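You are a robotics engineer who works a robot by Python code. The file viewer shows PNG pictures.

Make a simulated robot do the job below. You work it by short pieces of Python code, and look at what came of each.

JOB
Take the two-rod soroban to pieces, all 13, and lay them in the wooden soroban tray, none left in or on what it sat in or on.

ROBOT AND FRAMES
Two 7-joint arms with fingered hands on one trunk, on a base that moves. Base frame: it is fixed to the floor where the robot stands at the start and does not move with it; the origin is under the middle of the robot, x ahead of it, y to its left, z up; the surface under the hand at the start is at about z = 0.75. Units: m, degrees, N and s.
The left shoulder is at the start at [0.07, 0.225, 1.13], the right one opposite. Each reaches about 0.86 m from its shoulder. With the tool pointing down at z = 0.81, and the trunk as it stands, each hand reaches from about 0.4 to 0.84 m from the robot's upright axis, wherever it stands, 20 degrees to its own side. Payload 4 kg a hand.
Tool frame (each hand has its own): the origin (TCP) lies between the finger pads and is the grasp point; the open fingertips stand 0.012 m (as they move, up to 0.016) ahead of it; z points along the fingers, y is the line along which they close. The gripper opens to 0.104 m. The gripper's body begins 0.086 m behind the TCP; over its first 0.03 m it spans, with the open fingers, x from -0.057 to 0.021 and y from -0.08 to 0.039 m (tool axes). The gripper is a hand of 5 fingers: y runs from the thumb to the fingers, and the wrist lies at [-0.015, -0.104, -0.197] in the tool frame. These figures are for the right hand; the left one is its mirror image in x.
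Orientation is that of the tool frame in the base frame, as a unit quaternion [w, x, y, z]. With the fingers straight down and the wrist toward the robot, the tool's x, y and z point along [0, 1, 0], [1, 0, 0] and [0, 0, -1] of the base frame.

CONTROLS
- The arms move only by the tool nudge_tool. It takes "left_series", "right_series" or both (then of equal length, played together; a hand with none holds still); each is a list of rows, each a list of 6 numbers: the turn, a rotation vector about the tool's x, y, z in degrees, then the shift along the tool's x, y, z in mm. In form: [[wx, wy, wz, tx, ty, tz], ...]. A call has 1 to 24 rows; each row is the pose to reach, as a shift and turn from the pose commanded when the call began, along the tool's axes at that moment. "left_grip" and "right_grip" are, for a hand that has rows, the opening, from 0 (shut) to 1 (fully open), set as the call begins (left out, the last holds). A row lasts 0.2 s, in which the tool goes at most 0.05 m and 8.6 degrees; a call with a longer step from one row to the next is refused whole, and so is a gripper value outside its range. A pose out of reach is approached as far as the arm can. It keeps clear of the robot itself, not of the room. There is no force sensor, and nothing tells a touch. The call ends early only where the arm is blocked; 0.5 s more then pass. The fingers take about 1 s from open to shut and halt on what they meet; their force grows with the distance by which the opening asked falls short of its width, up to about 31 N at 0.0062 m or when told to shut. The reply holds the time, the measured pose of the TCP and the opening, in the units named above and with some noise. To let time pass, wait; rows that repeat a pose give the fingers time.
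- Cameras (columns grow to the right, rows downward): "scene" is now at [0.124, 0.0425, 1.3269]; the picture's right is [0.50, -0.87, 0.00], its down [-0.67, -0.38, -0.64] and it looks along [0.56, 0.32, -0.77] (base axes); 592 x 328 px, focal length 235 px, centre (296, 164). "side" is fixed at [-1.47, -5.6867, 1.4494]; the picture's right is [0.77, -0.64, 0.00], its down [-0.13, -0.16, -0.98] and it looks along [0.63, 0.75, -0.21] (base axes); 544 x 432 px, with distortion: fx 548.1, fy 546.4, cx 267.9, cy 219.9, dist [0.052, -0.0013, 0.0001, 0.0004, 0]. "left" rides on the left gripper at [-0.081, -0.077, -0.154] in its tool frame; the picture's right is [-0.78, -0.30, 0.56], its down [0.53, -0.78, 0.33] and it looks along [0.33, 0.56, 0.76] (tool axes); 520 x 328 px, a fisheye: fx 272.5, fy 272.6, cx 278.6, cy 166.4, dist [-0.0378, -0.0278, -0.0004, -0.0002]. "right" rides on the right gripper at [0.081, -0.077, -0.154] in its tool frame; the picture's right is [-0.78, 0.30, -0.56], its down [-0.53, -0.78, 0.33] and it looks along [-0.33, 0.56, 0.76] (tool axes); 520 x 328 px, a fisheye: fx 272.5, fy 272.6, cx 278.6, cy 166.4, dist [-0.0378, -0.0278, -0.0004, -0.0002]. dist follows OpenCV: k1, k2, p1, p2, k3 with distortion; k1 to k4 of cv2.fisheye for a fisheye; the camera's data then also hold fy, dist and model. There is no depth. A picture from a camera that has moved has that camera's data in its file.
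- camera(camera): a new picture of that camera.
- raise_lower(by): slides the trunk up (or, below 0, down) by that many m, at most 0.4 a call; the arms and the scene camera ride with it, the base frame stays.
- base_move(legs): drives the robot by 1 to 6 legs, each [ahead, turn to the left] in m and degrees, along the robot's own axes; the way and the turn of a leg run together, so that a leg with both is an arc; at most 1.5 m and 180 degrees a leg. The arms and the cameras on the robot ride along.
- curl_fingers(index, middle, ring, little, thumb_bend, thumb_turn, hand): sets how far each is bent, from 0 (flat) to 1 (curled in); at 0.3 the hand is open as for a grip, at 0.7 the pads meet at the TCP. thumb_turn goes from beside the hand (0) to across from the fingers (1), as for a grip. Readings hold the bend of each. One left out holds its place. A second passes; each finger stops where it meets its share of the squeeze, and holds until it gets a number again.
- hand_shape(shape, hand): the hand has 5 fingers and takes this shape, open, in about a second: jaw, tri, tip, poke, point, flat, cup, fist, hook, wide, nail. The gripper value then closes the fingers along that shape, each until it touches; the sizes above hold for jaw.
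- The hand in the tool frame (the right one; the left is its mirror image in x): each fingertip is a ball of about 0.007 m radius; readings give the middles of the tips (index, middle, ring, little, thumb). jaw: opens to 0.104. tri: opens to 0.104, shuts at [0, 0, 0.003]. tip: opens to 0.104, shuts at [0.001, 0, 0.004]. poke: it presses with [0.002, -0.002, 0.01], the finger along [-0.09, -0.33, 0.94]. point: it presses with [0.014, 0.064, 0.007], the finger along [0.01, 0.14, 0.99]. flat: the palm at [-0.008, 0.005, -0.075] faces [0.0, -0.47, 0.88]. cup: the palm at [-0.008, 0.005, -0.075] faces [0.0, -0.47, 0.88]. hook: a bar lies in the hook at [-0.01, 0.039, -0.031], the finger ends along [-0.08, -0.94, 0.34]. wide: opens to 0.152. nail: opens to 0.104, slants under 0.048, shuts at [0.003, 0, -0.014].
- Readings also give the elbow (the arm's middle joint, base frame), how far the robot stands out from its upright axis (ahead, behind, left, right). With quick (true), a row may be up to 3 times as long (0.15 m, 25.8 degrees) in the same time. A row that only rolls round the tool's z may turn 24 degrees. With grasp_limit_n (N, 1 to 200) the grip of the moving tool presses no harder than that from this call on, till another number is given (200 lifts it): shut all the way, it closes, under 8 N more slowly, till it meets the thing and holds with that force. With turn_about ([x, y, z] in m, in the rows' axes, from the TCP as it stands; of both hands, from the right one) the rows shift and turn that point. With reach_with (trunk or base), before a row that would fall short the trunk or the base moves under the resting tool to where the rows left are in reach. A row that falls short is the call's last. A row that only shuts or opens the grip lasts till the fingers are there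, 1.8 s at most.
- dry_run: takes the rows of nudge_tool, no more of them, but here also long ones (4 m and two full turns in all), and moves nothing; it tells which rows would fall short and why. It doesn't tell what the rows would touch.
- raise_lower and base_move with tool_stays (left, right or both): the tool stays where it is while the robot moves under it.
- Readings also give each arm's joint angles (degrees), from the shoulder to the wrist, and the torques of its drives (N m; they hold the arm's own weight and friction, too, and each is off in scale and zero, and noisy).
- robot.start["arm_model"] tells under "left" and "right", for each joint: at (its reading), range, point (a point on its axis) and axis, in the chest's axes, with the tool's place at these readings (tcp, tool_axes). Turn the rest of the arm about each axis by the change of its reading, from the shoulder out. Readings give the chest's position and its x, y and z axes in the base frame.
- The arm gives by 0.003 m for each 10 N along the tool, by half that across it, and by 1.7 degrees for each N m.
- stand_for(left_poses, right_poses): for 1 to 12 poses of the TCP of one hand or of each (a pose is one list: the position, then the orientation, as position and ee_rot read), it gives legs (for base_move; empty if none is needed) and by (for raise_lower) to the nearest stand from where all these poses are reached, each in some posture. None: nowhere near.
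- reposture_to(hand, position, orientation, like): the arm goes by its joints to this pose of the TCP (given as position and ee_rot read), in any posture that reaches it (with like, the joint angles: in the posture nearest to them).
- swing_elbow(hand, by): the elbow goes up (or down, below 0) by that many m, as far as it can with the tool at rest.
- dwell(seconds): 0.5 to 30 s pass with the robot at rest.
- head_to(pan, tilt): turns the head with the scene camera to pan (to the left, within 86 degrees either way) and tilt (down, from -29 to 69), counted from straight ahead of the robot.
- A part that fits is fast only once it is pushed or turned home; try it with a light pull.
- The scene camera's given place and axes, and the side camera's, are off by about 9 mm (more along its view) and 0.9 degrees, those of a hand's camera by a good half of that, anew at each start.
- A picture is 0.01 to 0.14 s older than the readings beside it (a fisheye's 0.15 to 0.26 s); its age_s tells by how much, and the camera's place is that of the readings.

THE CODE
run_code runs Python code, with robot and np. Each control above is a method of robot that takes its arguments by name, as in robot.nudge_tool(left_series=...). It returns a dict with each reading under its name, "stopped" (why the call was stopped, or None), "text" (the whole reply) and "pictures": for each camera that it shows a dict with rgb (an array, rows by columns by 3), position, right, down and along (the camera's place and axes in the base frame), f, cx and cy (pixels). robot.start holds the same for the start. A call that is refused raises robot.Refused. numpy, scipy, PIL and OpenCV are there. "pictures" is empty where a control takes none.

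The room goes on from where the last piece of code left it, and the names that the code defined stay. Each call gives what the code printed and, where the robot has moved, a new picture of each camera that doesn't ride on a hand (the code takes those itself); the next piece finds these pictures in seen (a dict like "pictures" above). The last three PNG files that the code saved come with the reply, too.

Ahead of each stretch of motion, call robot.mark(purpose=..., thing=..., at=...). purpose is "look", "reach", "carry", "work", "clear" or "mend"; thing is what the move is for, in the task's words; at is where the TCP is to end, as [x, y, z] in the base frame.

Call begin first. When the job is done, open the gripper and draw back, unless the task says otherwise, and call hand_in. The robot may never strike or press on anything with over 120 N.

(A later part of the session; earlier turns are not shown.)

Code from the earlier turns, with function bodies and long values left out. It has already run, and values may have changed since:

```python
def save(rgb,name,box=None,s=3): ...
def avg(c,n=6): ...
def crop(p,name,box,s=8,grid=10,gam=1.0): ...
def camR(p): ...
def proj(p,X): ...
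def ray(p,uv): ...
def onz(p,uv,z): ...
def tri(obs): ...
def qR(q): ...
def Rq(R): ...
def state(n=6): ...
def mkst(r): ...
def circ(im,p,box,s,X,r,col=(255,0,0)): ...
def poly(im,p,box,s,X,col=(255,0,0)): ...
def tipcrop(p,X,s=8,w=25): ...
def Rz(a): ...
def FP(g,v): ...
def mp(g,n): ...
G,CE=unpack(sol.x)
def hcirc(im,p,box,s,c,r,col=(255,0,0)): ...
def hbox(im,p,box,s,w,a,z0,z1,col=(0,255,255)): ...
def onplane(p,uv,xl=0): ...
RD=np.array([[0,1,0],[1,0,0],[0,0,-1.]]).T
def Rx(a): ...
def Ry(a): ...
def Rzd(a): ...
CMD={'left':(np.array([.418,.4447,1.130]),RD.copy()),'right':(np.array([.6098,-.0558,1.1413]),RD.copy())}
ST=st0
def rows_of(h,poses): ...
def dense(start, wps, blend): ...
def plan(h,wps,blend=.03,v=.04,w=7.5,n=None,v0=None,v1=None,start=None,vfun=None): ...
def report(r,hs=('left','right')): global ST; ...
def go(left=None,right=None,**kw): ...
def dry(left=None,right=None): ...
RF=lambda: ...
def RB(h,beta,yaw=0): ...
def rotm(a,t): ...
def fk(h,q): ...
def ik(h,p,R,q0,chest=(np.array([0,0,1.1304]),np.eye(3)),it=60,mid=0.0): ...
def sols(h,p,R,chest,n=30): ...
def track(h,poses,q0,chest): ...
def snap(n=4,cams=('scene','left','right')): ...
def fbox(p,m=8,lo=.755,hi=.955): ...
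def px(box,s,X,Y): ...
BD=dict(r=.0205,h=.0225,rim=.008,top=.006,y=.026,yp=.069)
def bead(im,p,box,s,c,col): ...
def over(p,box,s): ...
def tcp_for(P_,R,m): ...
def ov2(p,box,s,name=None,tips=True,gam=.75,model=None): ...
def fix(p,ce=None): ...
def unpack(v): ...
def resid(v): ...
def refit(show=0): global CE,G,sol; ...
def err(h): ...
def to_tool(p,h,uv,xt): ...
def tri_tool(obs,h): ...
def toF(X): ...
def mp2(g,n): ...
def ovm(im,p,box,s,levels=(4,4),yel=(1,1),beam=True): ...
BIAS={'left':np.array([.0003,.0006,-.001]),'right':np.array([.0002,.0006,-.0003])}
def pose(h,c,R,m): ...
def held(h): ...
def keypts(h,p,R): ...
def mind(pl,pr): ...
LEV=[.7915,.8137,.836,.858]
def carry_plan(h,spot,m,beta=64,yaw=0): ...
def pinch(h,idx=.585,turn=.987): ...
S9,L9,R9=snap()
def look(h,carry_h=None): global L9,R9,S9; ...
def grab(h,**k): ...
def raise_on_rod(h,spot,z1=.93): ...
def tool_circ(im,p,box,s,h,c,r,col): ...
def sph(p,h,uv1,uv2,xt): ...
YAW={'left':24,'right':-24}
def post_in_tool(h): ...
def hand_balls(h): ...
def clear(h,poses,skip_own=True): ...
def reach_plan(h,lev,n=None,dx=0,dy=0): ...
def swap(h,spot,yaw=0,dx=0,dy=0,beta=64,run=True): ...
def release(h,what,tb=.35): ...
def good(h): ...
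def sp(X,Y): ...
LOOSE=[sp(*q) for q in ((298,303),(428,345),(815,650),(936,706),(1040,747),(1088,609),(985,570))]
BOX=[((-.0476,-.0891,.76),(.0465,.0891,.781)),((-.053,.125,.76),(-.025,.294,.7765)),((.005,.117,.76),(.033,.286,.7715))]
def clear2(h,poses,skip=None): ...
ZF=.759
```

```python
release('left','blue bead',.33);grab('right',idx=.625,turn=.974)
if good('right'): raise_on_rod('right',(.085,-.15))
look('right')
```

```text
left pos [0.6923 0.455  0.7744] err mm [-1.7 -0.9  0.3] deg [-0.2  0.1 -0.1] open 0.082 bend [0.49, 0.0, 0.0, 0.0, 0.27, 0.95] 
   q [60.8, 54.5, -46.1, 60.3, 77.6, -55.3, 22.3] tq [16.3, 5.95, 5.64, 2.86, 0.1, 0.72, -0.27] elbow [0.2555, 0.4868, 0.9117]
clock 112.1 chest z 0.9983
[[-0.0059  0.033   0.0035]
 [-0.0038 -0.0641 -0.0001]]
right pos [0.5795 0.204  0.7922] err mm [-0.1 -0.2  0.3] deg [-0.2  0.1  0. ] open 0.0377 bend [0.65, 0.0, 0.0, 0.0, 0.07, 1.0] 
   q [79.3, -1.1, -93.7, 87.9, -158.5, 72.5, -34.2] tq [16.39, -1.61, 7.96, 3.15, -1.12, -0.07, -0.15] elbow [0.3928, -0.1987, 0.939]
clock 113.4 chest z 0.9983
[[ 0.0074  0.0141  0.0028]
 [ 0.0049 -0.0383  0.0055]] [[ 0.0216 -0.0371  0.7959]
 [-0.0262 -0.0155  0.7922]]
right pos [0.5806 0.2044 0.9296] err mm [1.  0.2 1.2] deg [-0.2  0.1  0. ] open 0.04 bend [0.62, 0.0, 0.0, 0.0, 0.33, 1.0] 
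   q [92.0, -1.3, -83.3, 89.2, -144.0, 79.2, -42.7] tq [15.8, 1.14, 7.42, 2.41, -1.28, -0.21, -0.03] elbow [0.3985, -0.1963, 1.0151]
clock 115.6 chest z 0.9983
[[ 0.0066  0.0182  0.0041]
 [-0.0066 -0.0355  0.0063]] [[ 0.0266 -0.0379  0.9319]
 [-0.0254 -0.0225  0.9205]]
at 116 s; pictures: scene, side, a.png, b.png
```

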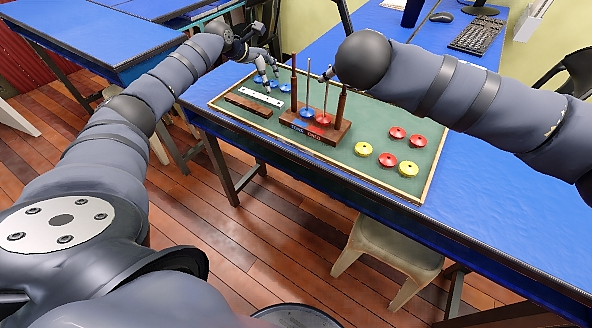

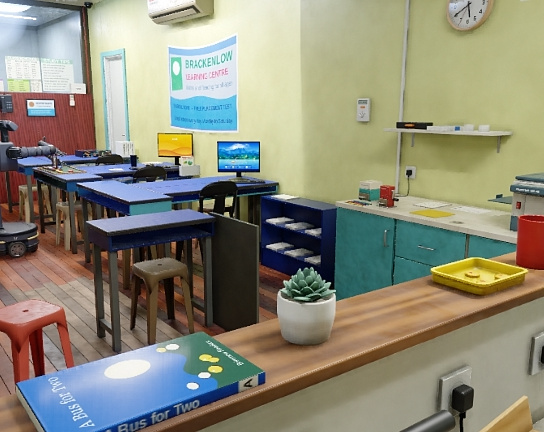

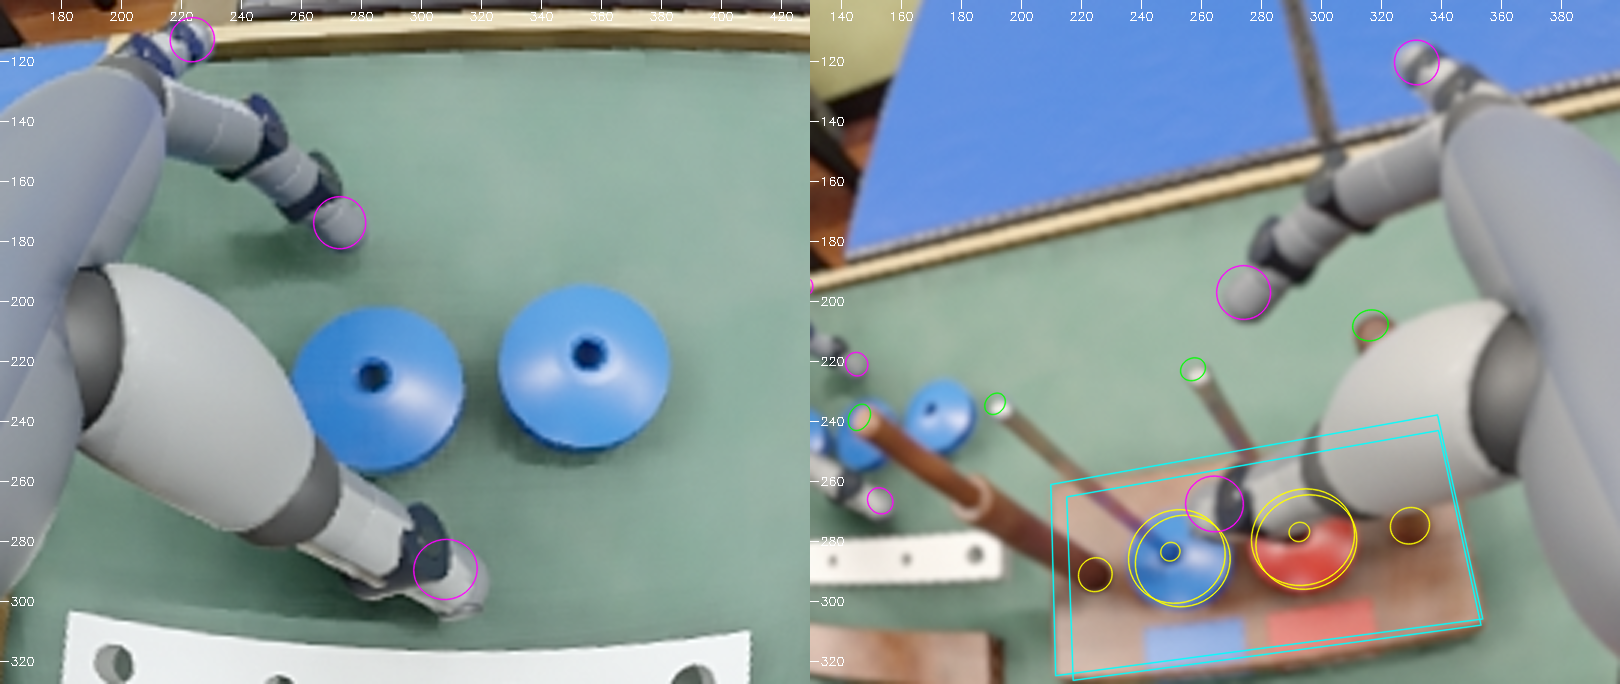

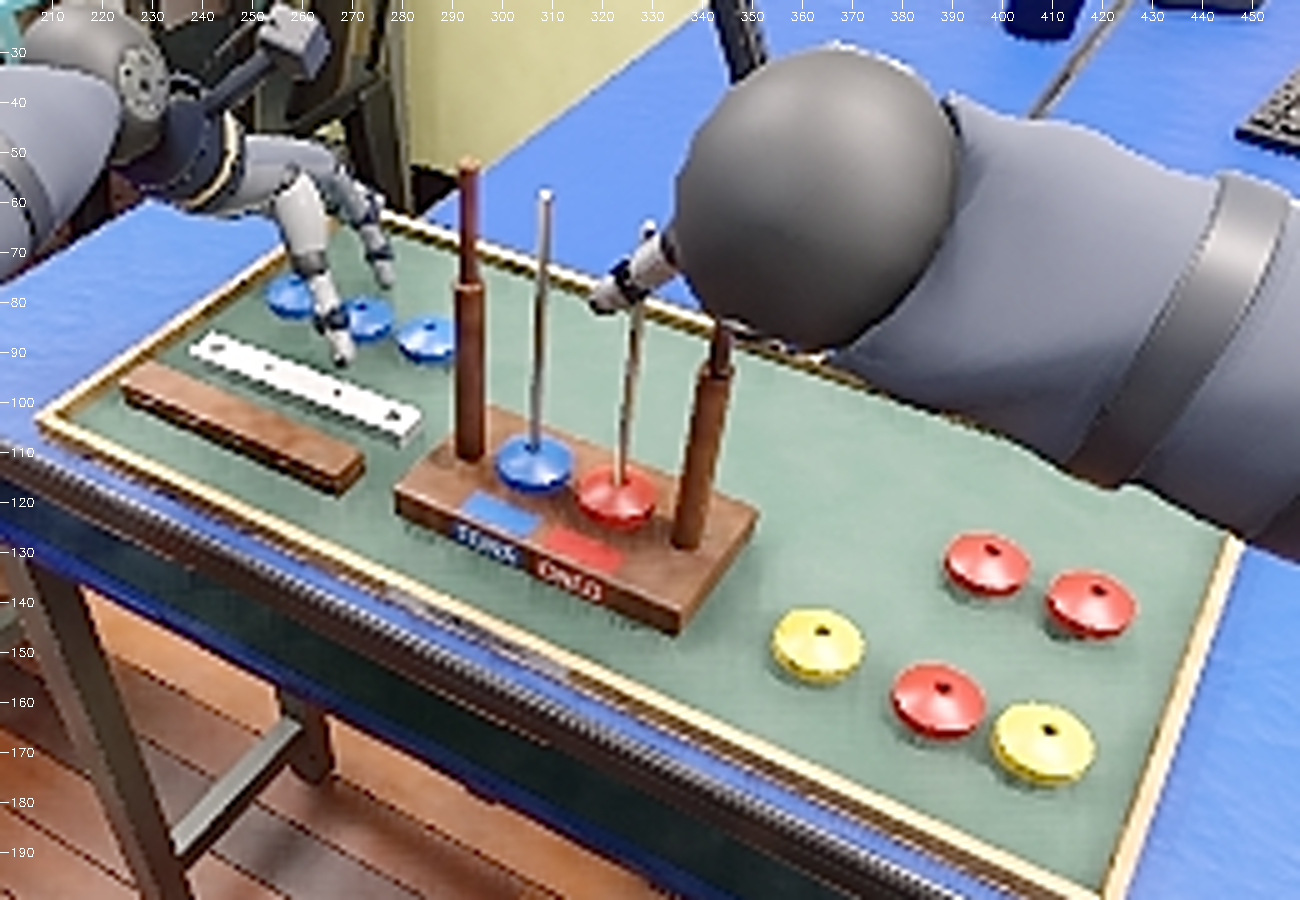

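```python
mG={'right':np.array([.0058,-.0148,.0048]),'left':np.array([-.0058,-.0148,.0048])}
def Rgrip(h,beta=42,roll=2.5):
    sg=1 if h=='left' else -1
    return RF()@Rzd(YAW[h])@Ry(roll)@Rx(-sg*(90-beta))@RD
Rg={h:Rgrip(h) for h in YAW}
t=pose('right',[0,-.026,LEV[0]+.0002],Rg['right'],mG['right'])
robot.mark(purpose="mend",thing="red bead that slipped back down its rod",at=list(map(float,t[0])))
r=robot.curl_fingers(hand='right',index=.57,thumb_bend=.34,thumb_turn=.97);report(r,['right']);print(ST['right_fingertips'][[0,4]])
pr=plan('right',[t],v=.035,v1=.003)
ZF=.7605;print(clear('right',pr),clear2('right',pr));ZF=.759
print(toF(t[0]+BIAS['right']+ST['right_fingertips']@t[1].T))
r=dry(right=pr)
if ST['right_fingertips'][4][1]<-.051 and 'every row' in r['text'] and clear('right',pr).min()>=3:
    go(right=pr);print(toF(ST['right_tips']));look('right')
```

```text
right pos [0.5808 0.2046 0.9294] err mm [1.2 0.4 1. ] deg [-0.2  0.1  0. ] open 0.0653 bend [0.56, 0.0, 0.0, 0.0, 0.33, 0.95] 
   q [92.0, -1.4, -83.4, 89.1, -144.0, 79.1, -42.7] tq [16.15, 0.11, 7.6, 2.47, -1.19, -0.16, -0.14] elbow [0.3985, -0.1963, 1.0151]
clock 116.5 chest z 0.9983
[[ 0.0057  0.0251  0.0043]
 [ 0.0042 -0.0549  0.0031]]
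[17 12 12  9  9 10] [[127  96  62  33  14   5]
 [112  84  54  30  11   2]
 [118  92  62  39  23  15]]
[[ 0.0362 -0.0426  0.7902]
 [ 0.0985 -0.1022  0.7899]
 [ 0.0832 -0.115   0.7773]
 [ 0.0537 -0.1274  0.7726]
 [-0.0375 -0.0118  0.7934]]
every row is in reach
right fingertips at the last pose, as now bent (base frame): [[0.609, 0.197, 0.791], [0.668, 0.135, 0.79], [0.652, 0.122, 0.777], [0.622, 0.112, 0.772], [0.537, 0.232, 0.793]]
right pos [0.5842 0.203  0.7912] err mm [0.4 0.9 0.9] deg [0.  0.1 0.1] open 0.0653 bend [0.56, 0.0, 0.0, 0.0, 0.33, 0.96] 
   q [79.9, -0.9, -93.2, 86.5, -154.9, 70.8, -35.2] tq [16.14, -1.64, 7.33, 3.17, -1.12, 0.0, -0.16] elbow [0.3923, -0.2011, 0.9393]
clock 118.1 chest z 0.9983
[[ 0.0364 -0.0423  0.7914]
 [ 0.0987 -0.1018  0.791 ]
 [ 0.0834 -0.1146  0.7784]
 [ 0.054  -0.1271  0.7737]
 [-0.0374 -0.0116  0.7947]]
at 118 s; pictures: scene, side, a.png, b.png
```

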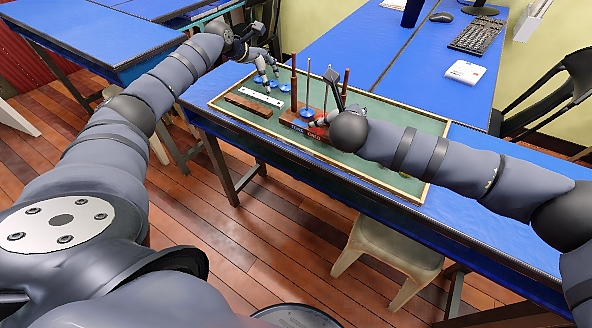

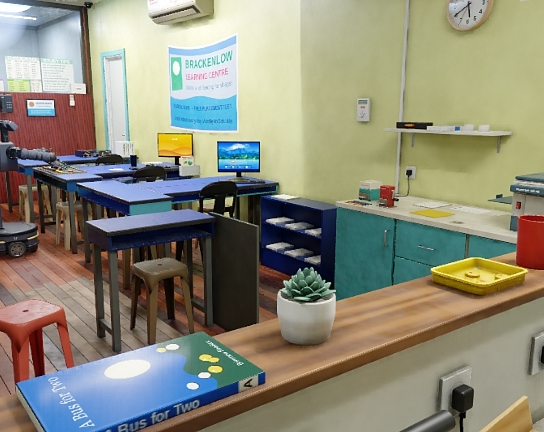

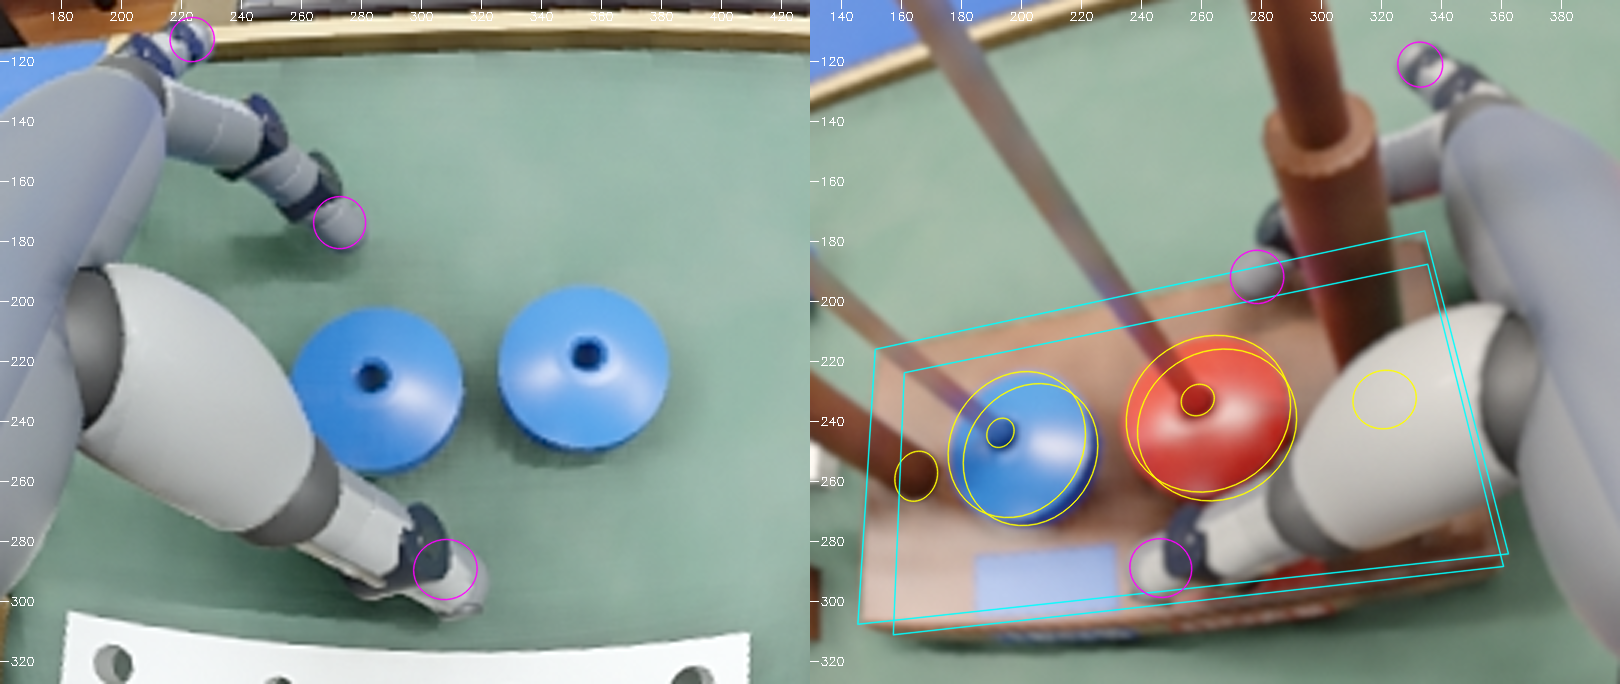

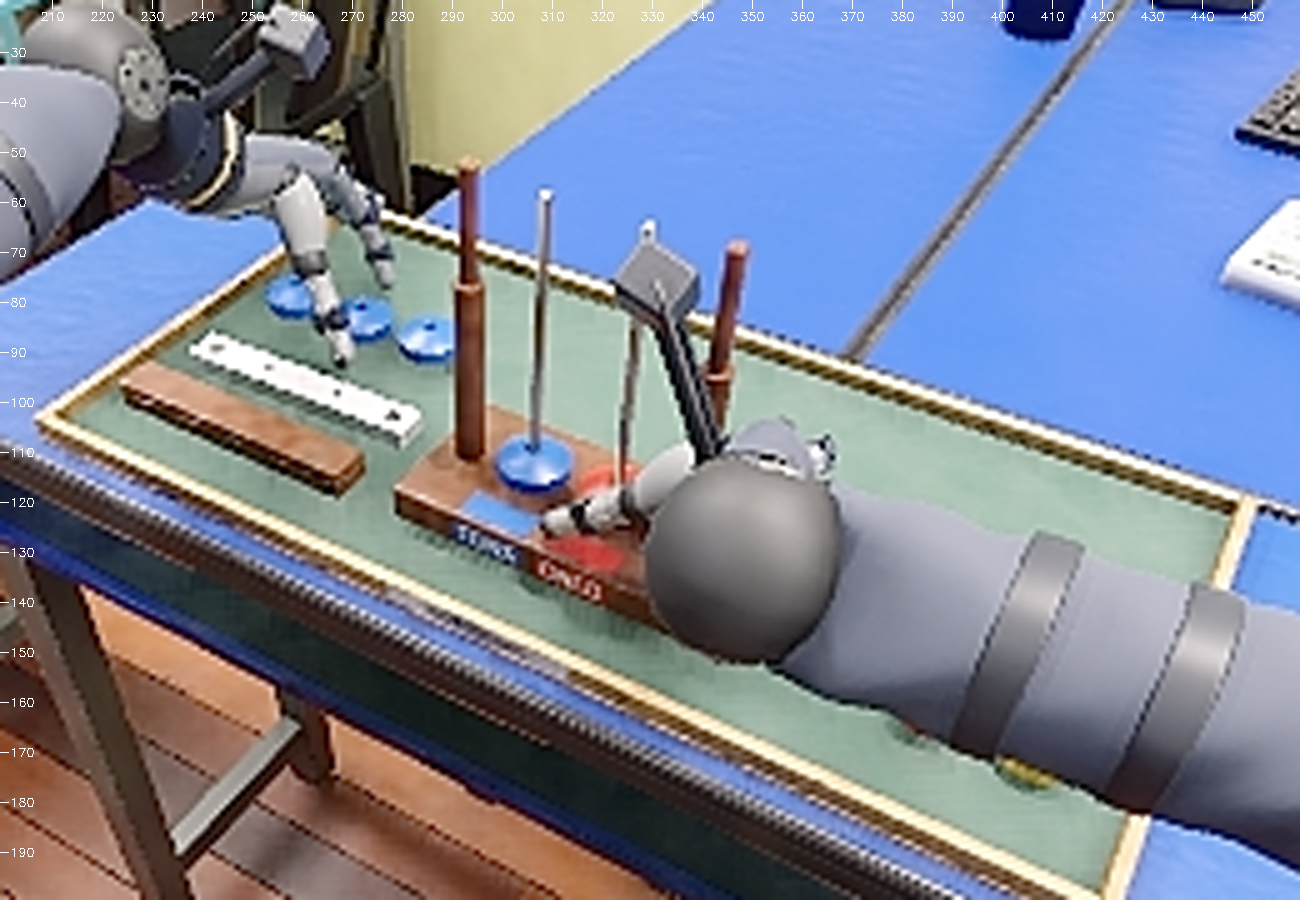

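```python
def good(h):
    f=ST[h+'_fingertips'];return .034<ST[h+'_opening']<.0385 and abs(f[0][0]-f[4][0])<.009 and abs((f[0][1]+f[4][1])/2-mG[h][1])<.003
grab('right',idx=.665,turn=.975)
if good('right'): raise_on_rod('right',(.085,-.15),.825)
look('right')
```

```text
right pos [0.5809 0.2039 0.7903] err mm [-2.9  1.8  0. ] deg [0.1 0.1 0.4] open 0.0361 bend [0.62, 0.0, 0.0, 0.0, 0.11, 0.96] 
   q [79.9, -0.8, -93.3, 87.0, -154.9, 70.8, -35.2] tq [17.28, 0.11, 7.84, 1.49, -1.8, 0.11, 0.02] elbow [0.3968, -0.1994, 0.9376]
clock 119.4 chest z 0.9982
[[ 0.006   0.0143  0.005 ]
 [ 0.0075 -0.0364  0.0073]] [[ 0.0235 -0.0364  0.7908]
 [-0.0219 -0.0137  0.7927]]
at 119 s; pictures: scene, side, a.png, b.png
```

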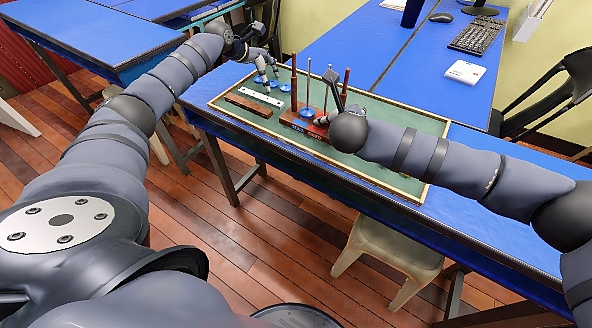

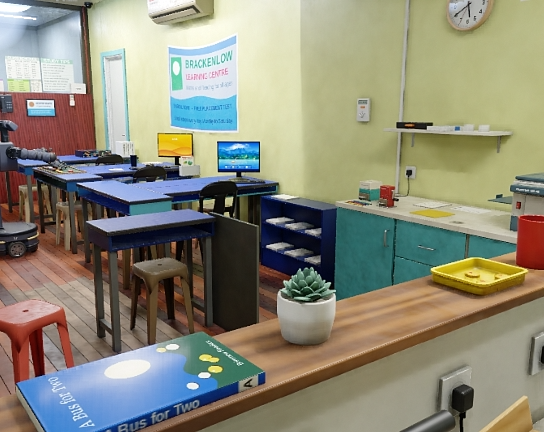

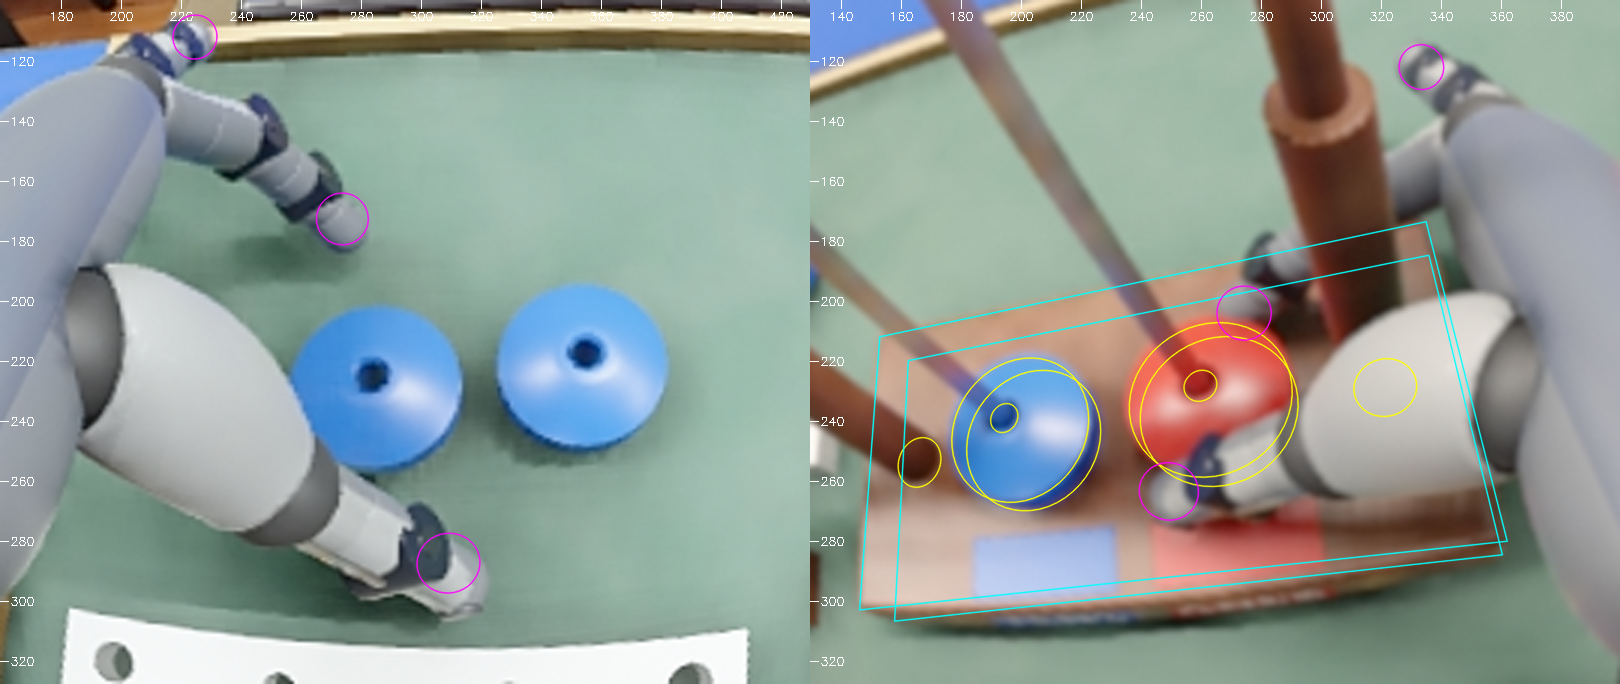

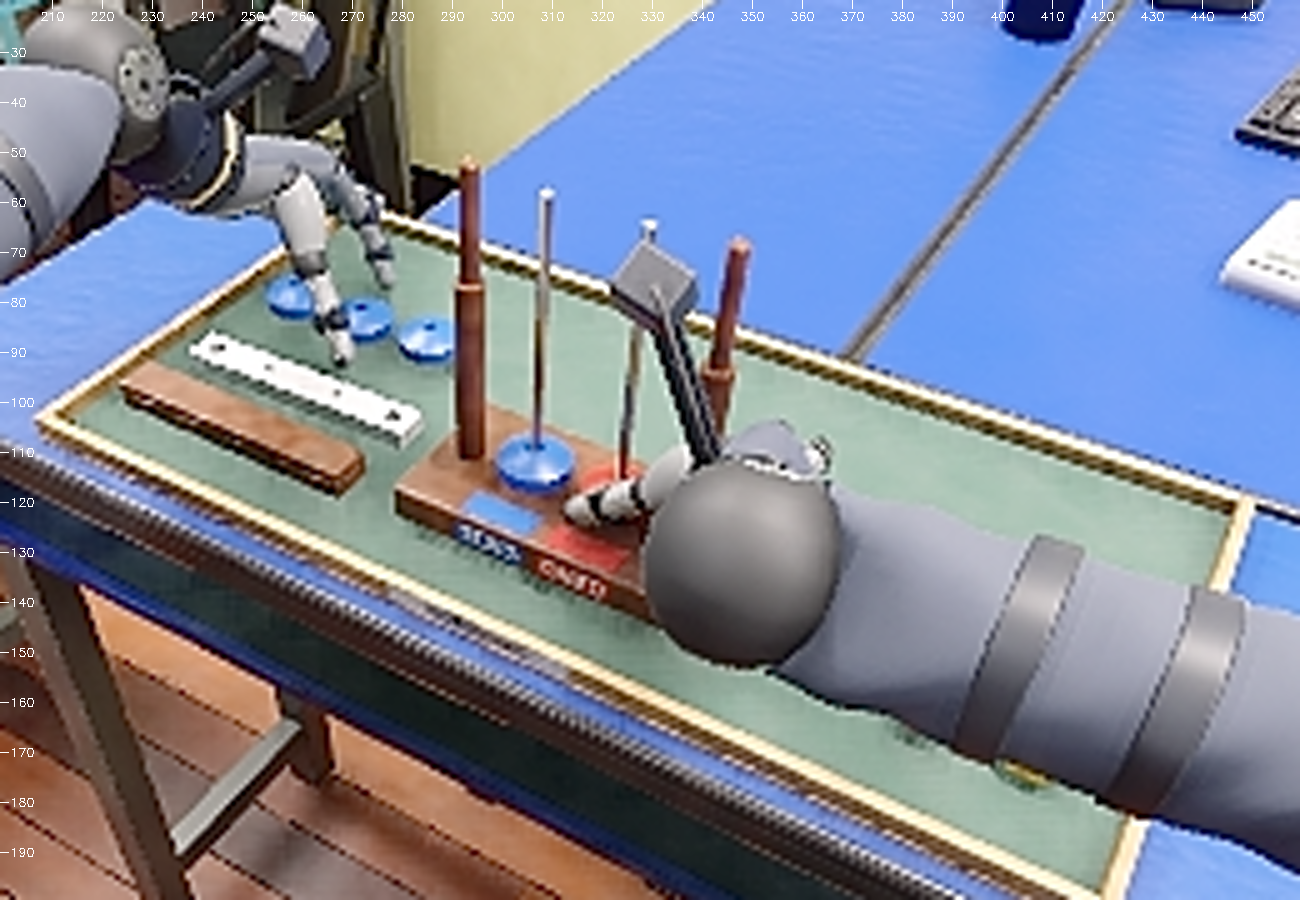

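```python
r=robot.dwell(seconds=.6);report(r,['right']);print(ST['right_fingertips'][[0,4]],toF(ST['right_tips'][[0,4]]))
```

```text
right pos [0.5814 0.2034 0.7913] err mm [-2.4  1.3  1. ] deg [0.1 0.1 0.4] open 0.036 bend [0.62, 0.0, 0.0, 0.0, 0.07, 0.98] 
   q [80.0, -0.8, -93.2, 86.9, -154.8, 70.8, -35.2] tq [17.13, 0.1, 7.62, 1.84, -1.5, 0.47, -0.03] elbow [0.3934, -0.1983, 0.9389]
clock 120.0 chest z 0.9982
[[ 0.0052  0.0163  0.0056]
 [ 0.0052 -0.0354  0.0066]] [[ 0.0257 -0.0378  0.7907]
 [-0.0213 -0.0164  0.7924]]
at 120 s; pictures: scene, side
```

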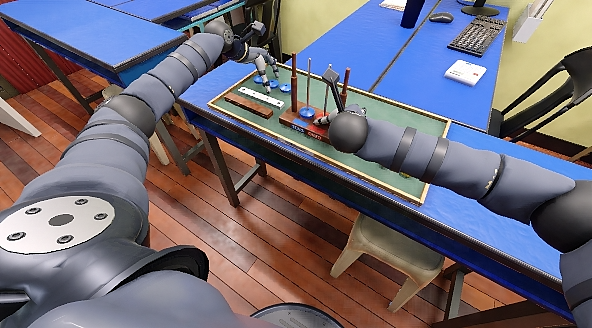

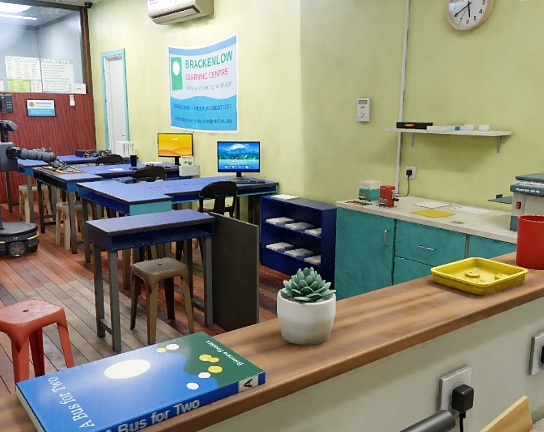

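```python
p0,R_=CMD['right'];s=-.004*R_[:,1];s[2]=0
robot.mark(purpose="carry",thing="red bead to the soroban tray",at=list(map(float,FP(G,[.085,-.15,.775]))))
go(right=[(p0+s*f+[0,0,z],R_) for f,z in ((.7,.001),(1,.006),(1,.018),(1,.032),(1,.04))]);print(ST['right_fingertips'][[0,4]],toF(ST['right_tips'][[0,4]]))
look('right')
```

```text
right pos [0.5794 0.2051 0.8308] err mm [-0.9  1.1  0.5] deg [0.1 0.2 0.1] open 0.036 bend [0.6, 0.0, 0.0, 0.0, 0.07, 0.98] 
   q [83.6, -1.0, -90.3, 88.4, -150.8, 73.8, -37.1] tq [17.12, -0.03, 8.22, 2.67, -1.42, -0.11, -0.04] elbow [0.3991, -0.1979, 0.9618]
clock 121.4 chest z 0.9982
[[ 0.0072  0.0179  0.0062]
 [ 0.005  -0.0331  0.0074]] [[ 0.0259 -0.0353  0.8312]
 [-0.021  -0.0152  0.8311]]
at 121 s; pictures: scene, side, a.png, b.png
```

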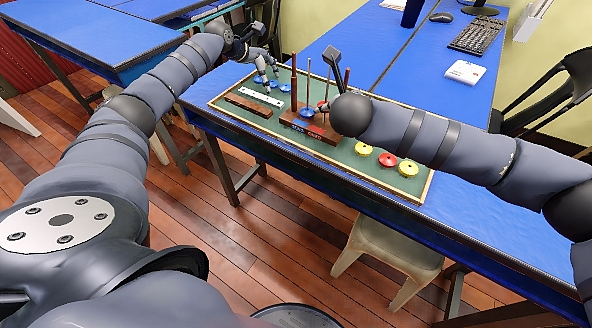

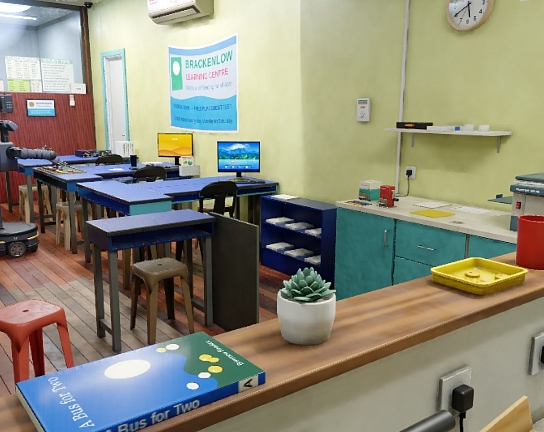

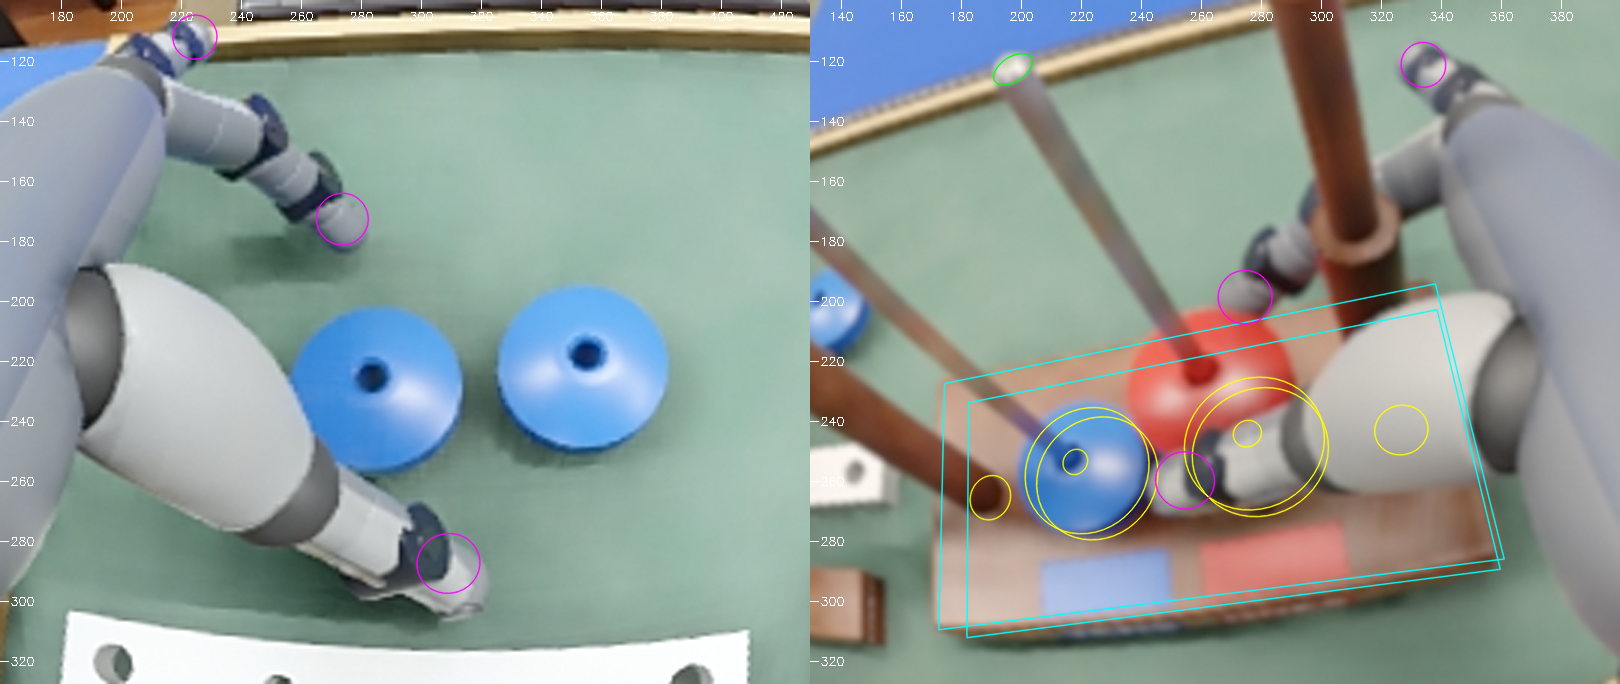

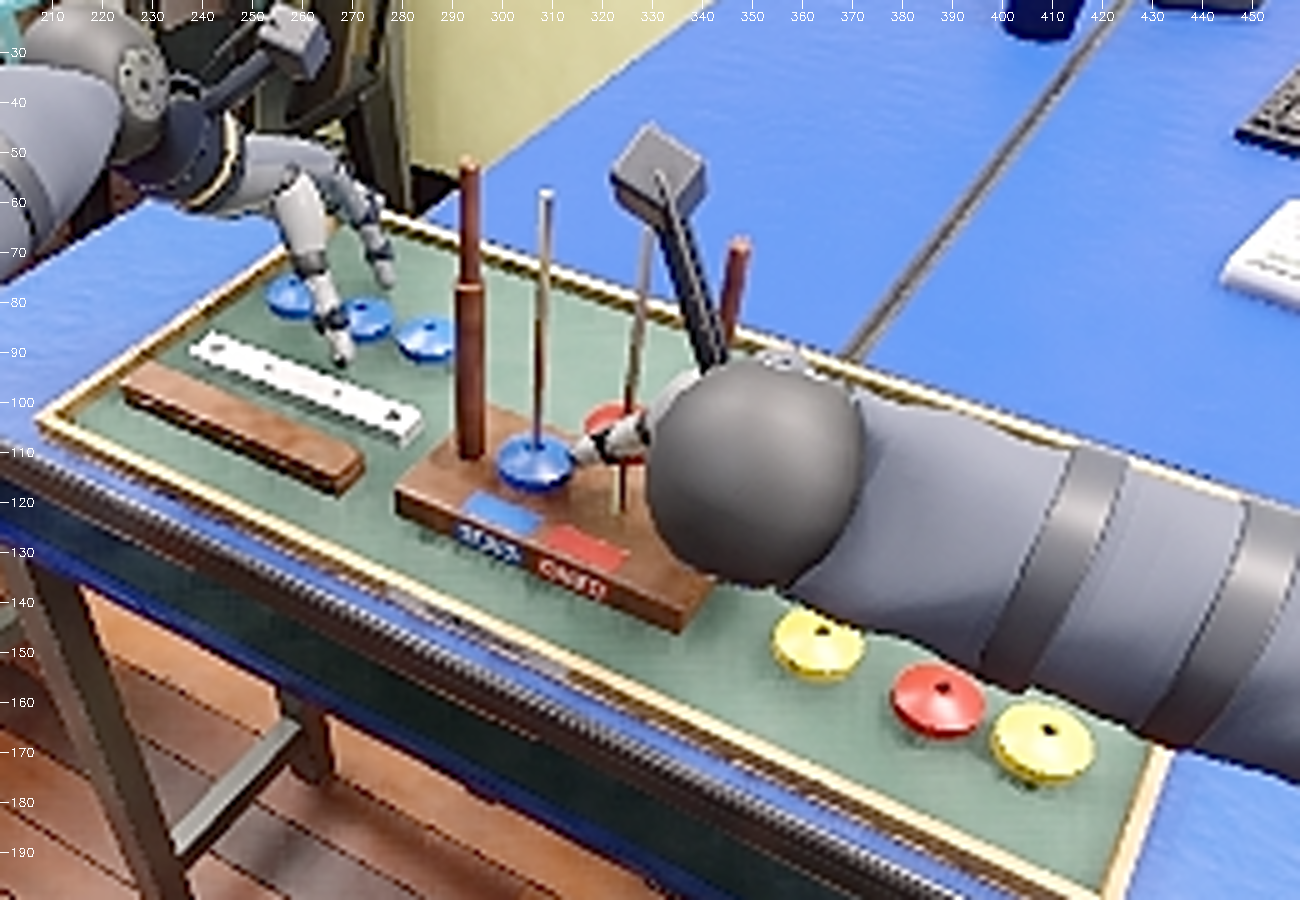

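```python
LOOSE.append(np.array([.095,.213,.772]))
print(ST['right_fingertips'][[0,4]], ST['right_opening'], toF(ST['right_tips'][[0,4]]))
h='right'
m=held(h);p0,R_=CMD[h];c0=toF(p0+BIAS[h]+R_@m);print(c0)
```

```text
[[ 0.0072  0.0179  0.0062]
 [ 0.005  -0.0331  0.0074]] 0.036 [[ 0.0259 -0.0353  0.8312]
 [-0.021  -0.0152  0.8311]]
[ 0.0036 -0.0257  0.8303]
at 121 s; pictures: none, as the robot has not moved
```

```python
h='right';spot=(.085,-.15);z1=.93
m=held(h);p0,R_=CMD[h];c0=toF(p0+BIAS[h]+R_@m)
n=int(np.ceil((z1-c0[2])/.02))+1;t=np.linspace(0,1,n+1)[1:];s=.5*t+.5*(3*t**2-2*t**3)
dxy=FP(G,[-.0015,0,0])-FP(G,[0,0,0])
robot.mark(purpose="carry",thing="red bead to the soroban tray",at=list(map(float,FP(G,[spot[0],spot[1],.775]))))
go(right=[(p0+dxy*min(1,2*f)+[0,0,(z1-c0[2])*f],R_) for f in s]);print(ST[h+'_fingertips'][[0,4]],toF(ST[h+'_tips'][[0,4]]))
look('right')
```

```text
right pos [0.5788 0.2037 0.9305] err mm [ 0.  -0.3  0.5] deg [-0.   0.2  0.1] open 0.036 bend [0.59, 0.0, 0.0, 0.0, 0.07, 0.98] 
   q [92.1, -1.3, -82.5, 88.5, -141.0, 79.0, -43.2] tq [16.66, 0.3, 8.12, 1.6, -1.25, -0.15, -0.11] elbow [0.3976, -0.1961, 1.0178]
clock 123.0 chest z 1.0006
[[ 0.0071  0.0189  0.0052]
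 [ 0.0064 -0.0317  0.0072]] [[ 0.026  -0.0379  0.9314]
 [-0.0199 -0.0165  0.9319]]
at 123 s; pictures: scene, side, a.png, b.png
```

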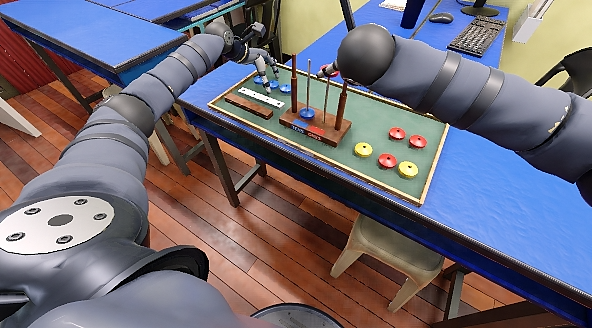

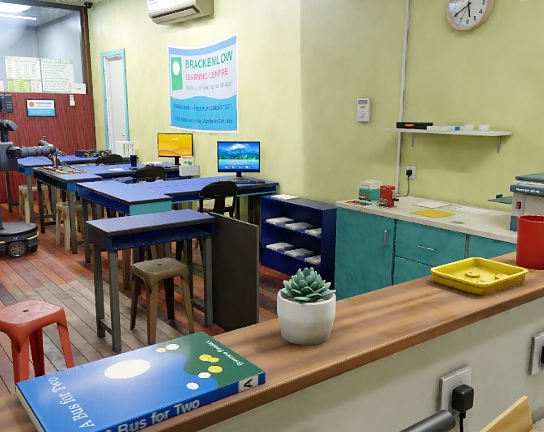

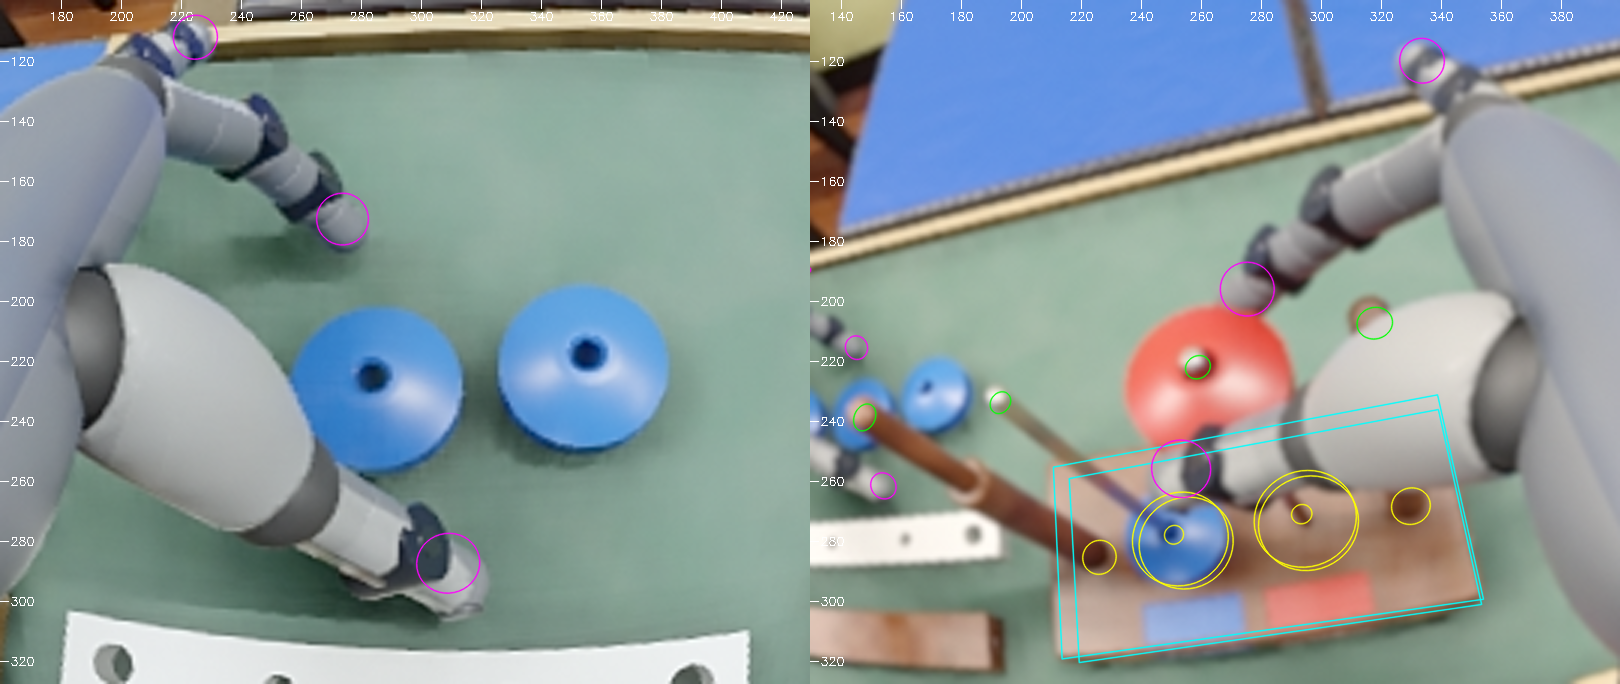

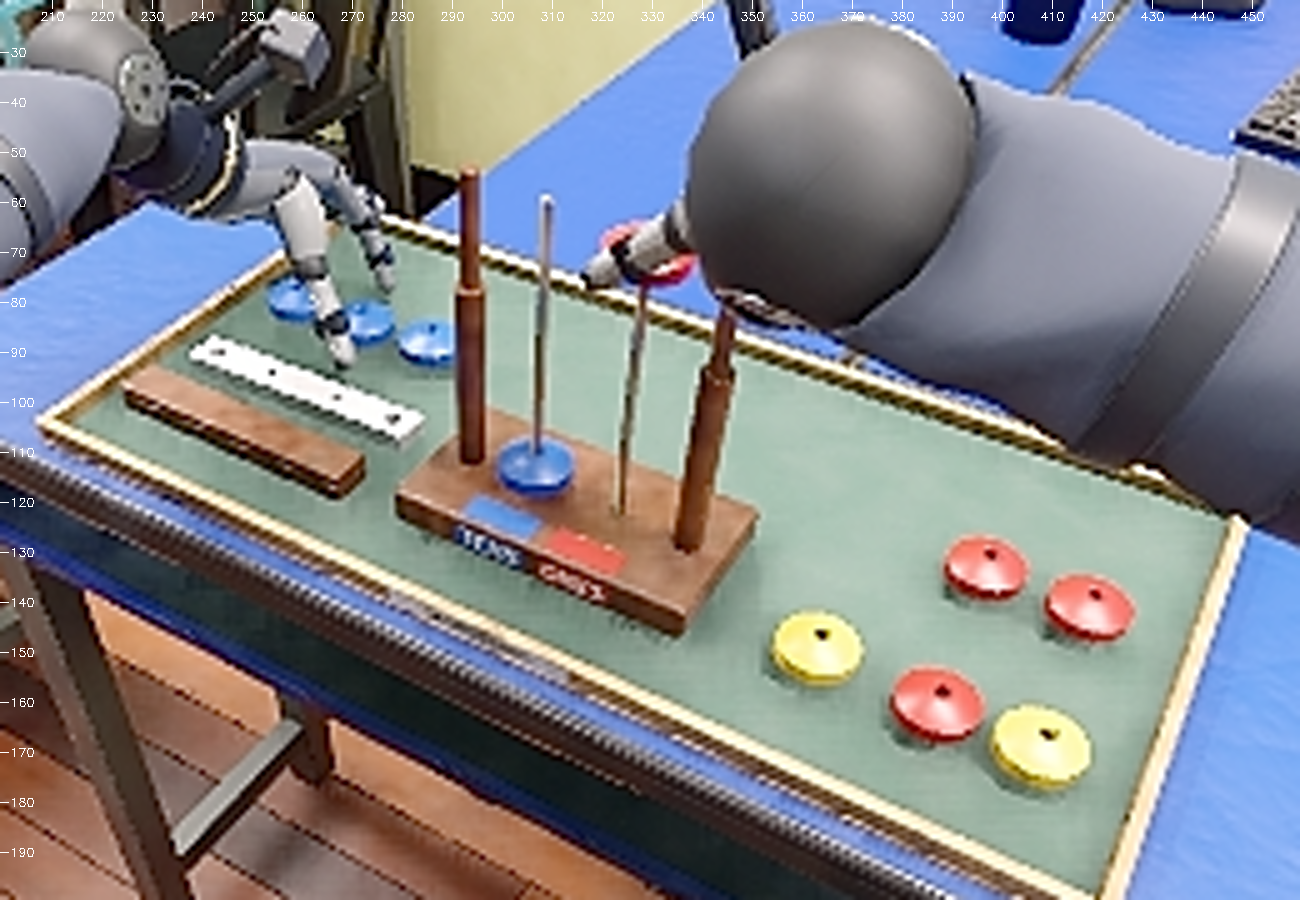

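```python
mG['left']=np.array([-.0058,-.0105,.005]);LEV[0]=.7905
rp=reach_plan('left',0)
print(clear2('left',rp))
swap('right',(.085,-.15),-12,run=False)
print(ST['left_fingertips'],ST['left_bend'], BD, BIAS)
```

```text
[[11 28 51 67 67 65 53 34 19 10  6]
 [10 20 40 55 57 53 40 21  9  7  3]
 [19 20 29 41 41 43 40 16  7  9 16]]
carry clearance [12 12 14 24 26 23 35 55 67 57 46 42 42]
reach clearance [94 96 95 69 57 56 30 12 11 15  8] 
 [0.22 0.22 0.22 0.22 0.24 0.28 0.26 0.25 0.22 0.21 0.19 0.18 0.19]
every row is in reach
left fingertips at the last pose, as now bent (base frame): [[0.617, 0.283, 0.792], [0.675, 0.336, 0.791], [0.661, 0.35, 0.779], [0.632, 0.364, 0.773], [0.526, 0.253, 0.797]]
right fingertips at the last pose, as now bent (base frame): [[0.677, 0.081, 0.771], [0.754, 0.032, 0.786], [0.74, 0.013, 0.781], [0.713, -0.004, 0.784], [0.627, 0.094, 0.77]]
NOT RUN
[[-0.0059  0.033   0.0035]
 [ 0.011   0.1067 -0.019 ]
 [ 0.0327  0.0984 -0.0241]
 [ 0.0541  0.0764 -0.0373]
 [-0.0039 -0.063  -0.0003]] [0.49 0.   0.   0.   0.24 0.97] {'r': 0.0205, 'h': 0.0225, 'rim': 0.008, 'top': 0.006, 'y': 0.026, 'yp': 0.068} {'left': array([ 0.0003,  0.0006, -0.001 ]), 'right': array([ 0.0002,  0.0006, -0.0003])}
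at 123 s; pictures: scene, side
```

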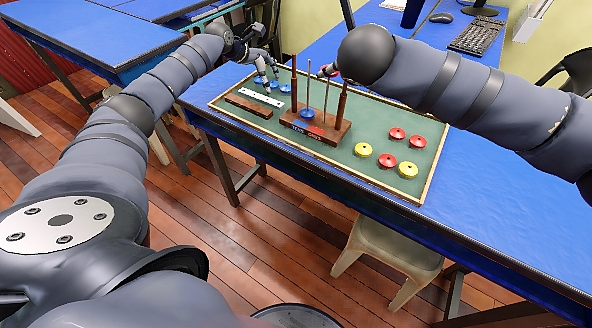

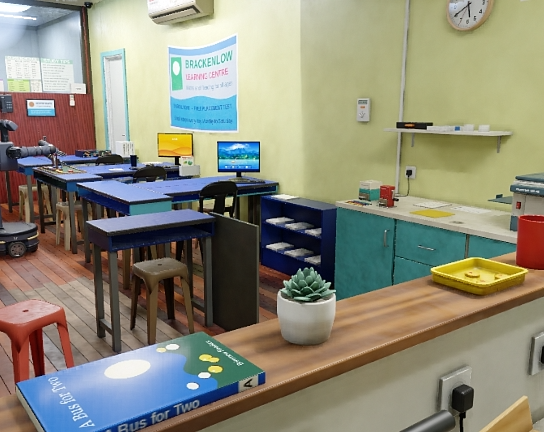

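```python
swap('right',(.085,-.15),-12)
```

```text
carry clearance [12 12 14 24 26 23 35 55 67 57 46 42 42]
reach clearance [94 96 95 69 57 56 30 12 11 15  8] 
 [0.22 0.22 0.22 0.22 0.24 0.28 0.26 0.25 0.22 0.21 0.19 0.18 0.19]
every row is in reach
left fingertips at the last pose, as now bent (base frame): [[0.617, 0.283, 0.792], [0.675, 0.336, 0.791], [0.661, 0.35, 0.779], [0.632, 0.364, 0.773], [0.526, 0.253, 0.797]]
right fingertips at the last pose, as now bent (base frame): [[0.677, 0.081, 0.771], [0.754, 0.032, 0.786], [0.74, 0.013, 0.781], [0.713, -0.004, 0.784], [0.627, 0.094, 0.77]]
left pos [0.583  0.2781 0.7911] err mm [-0.9 -0.1 -0.2] deg [0.1 0.1 0.3] open 0.0819 bend [0.49, 0.0, 0.0, 0.0, 0.24, 0.97] 
   q [41.2, 71.3, -46.7, 108.1, 66.3, -35.3, 74.7] tq [11.18, 8.1, 6.93, 1.92, -0.25, 0.88, -0.36] elbow [0.1588, 0.534, 0.918]
right pos [0.6549 0.0772 0.7746] err mm [-1.2  0.3  0.7] deg [ 0.1  0.1 -0. ] open 0.0359 bend [0.59, 0.0, 0.0, 0.0, 0.08, 0.98] 
   q [85.2, 11.7, -92.9, 79.7, -133.2, 61.6, -75.8] tq [18.91, 0.33, 7.59, 3.09, -0.86, -0.28, -0.09] elbow [0.3947, -0.2723, 0.9711]
clock 126.1 chest z 0.9992
[[ 0.0071  0.0189  0.0052]
 [ 0.0064 -0.0317  0.0072]] [[ 0.1084 -0.1557  0.773 ]
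 [ 0.0589 -0.1449  0.771 ]] [[ 0.0381  0.044   0.7917]
 [-0.051   0.0084  0.797 ]]
at 126 s; pictures: scene, side, a.png, b.png
```

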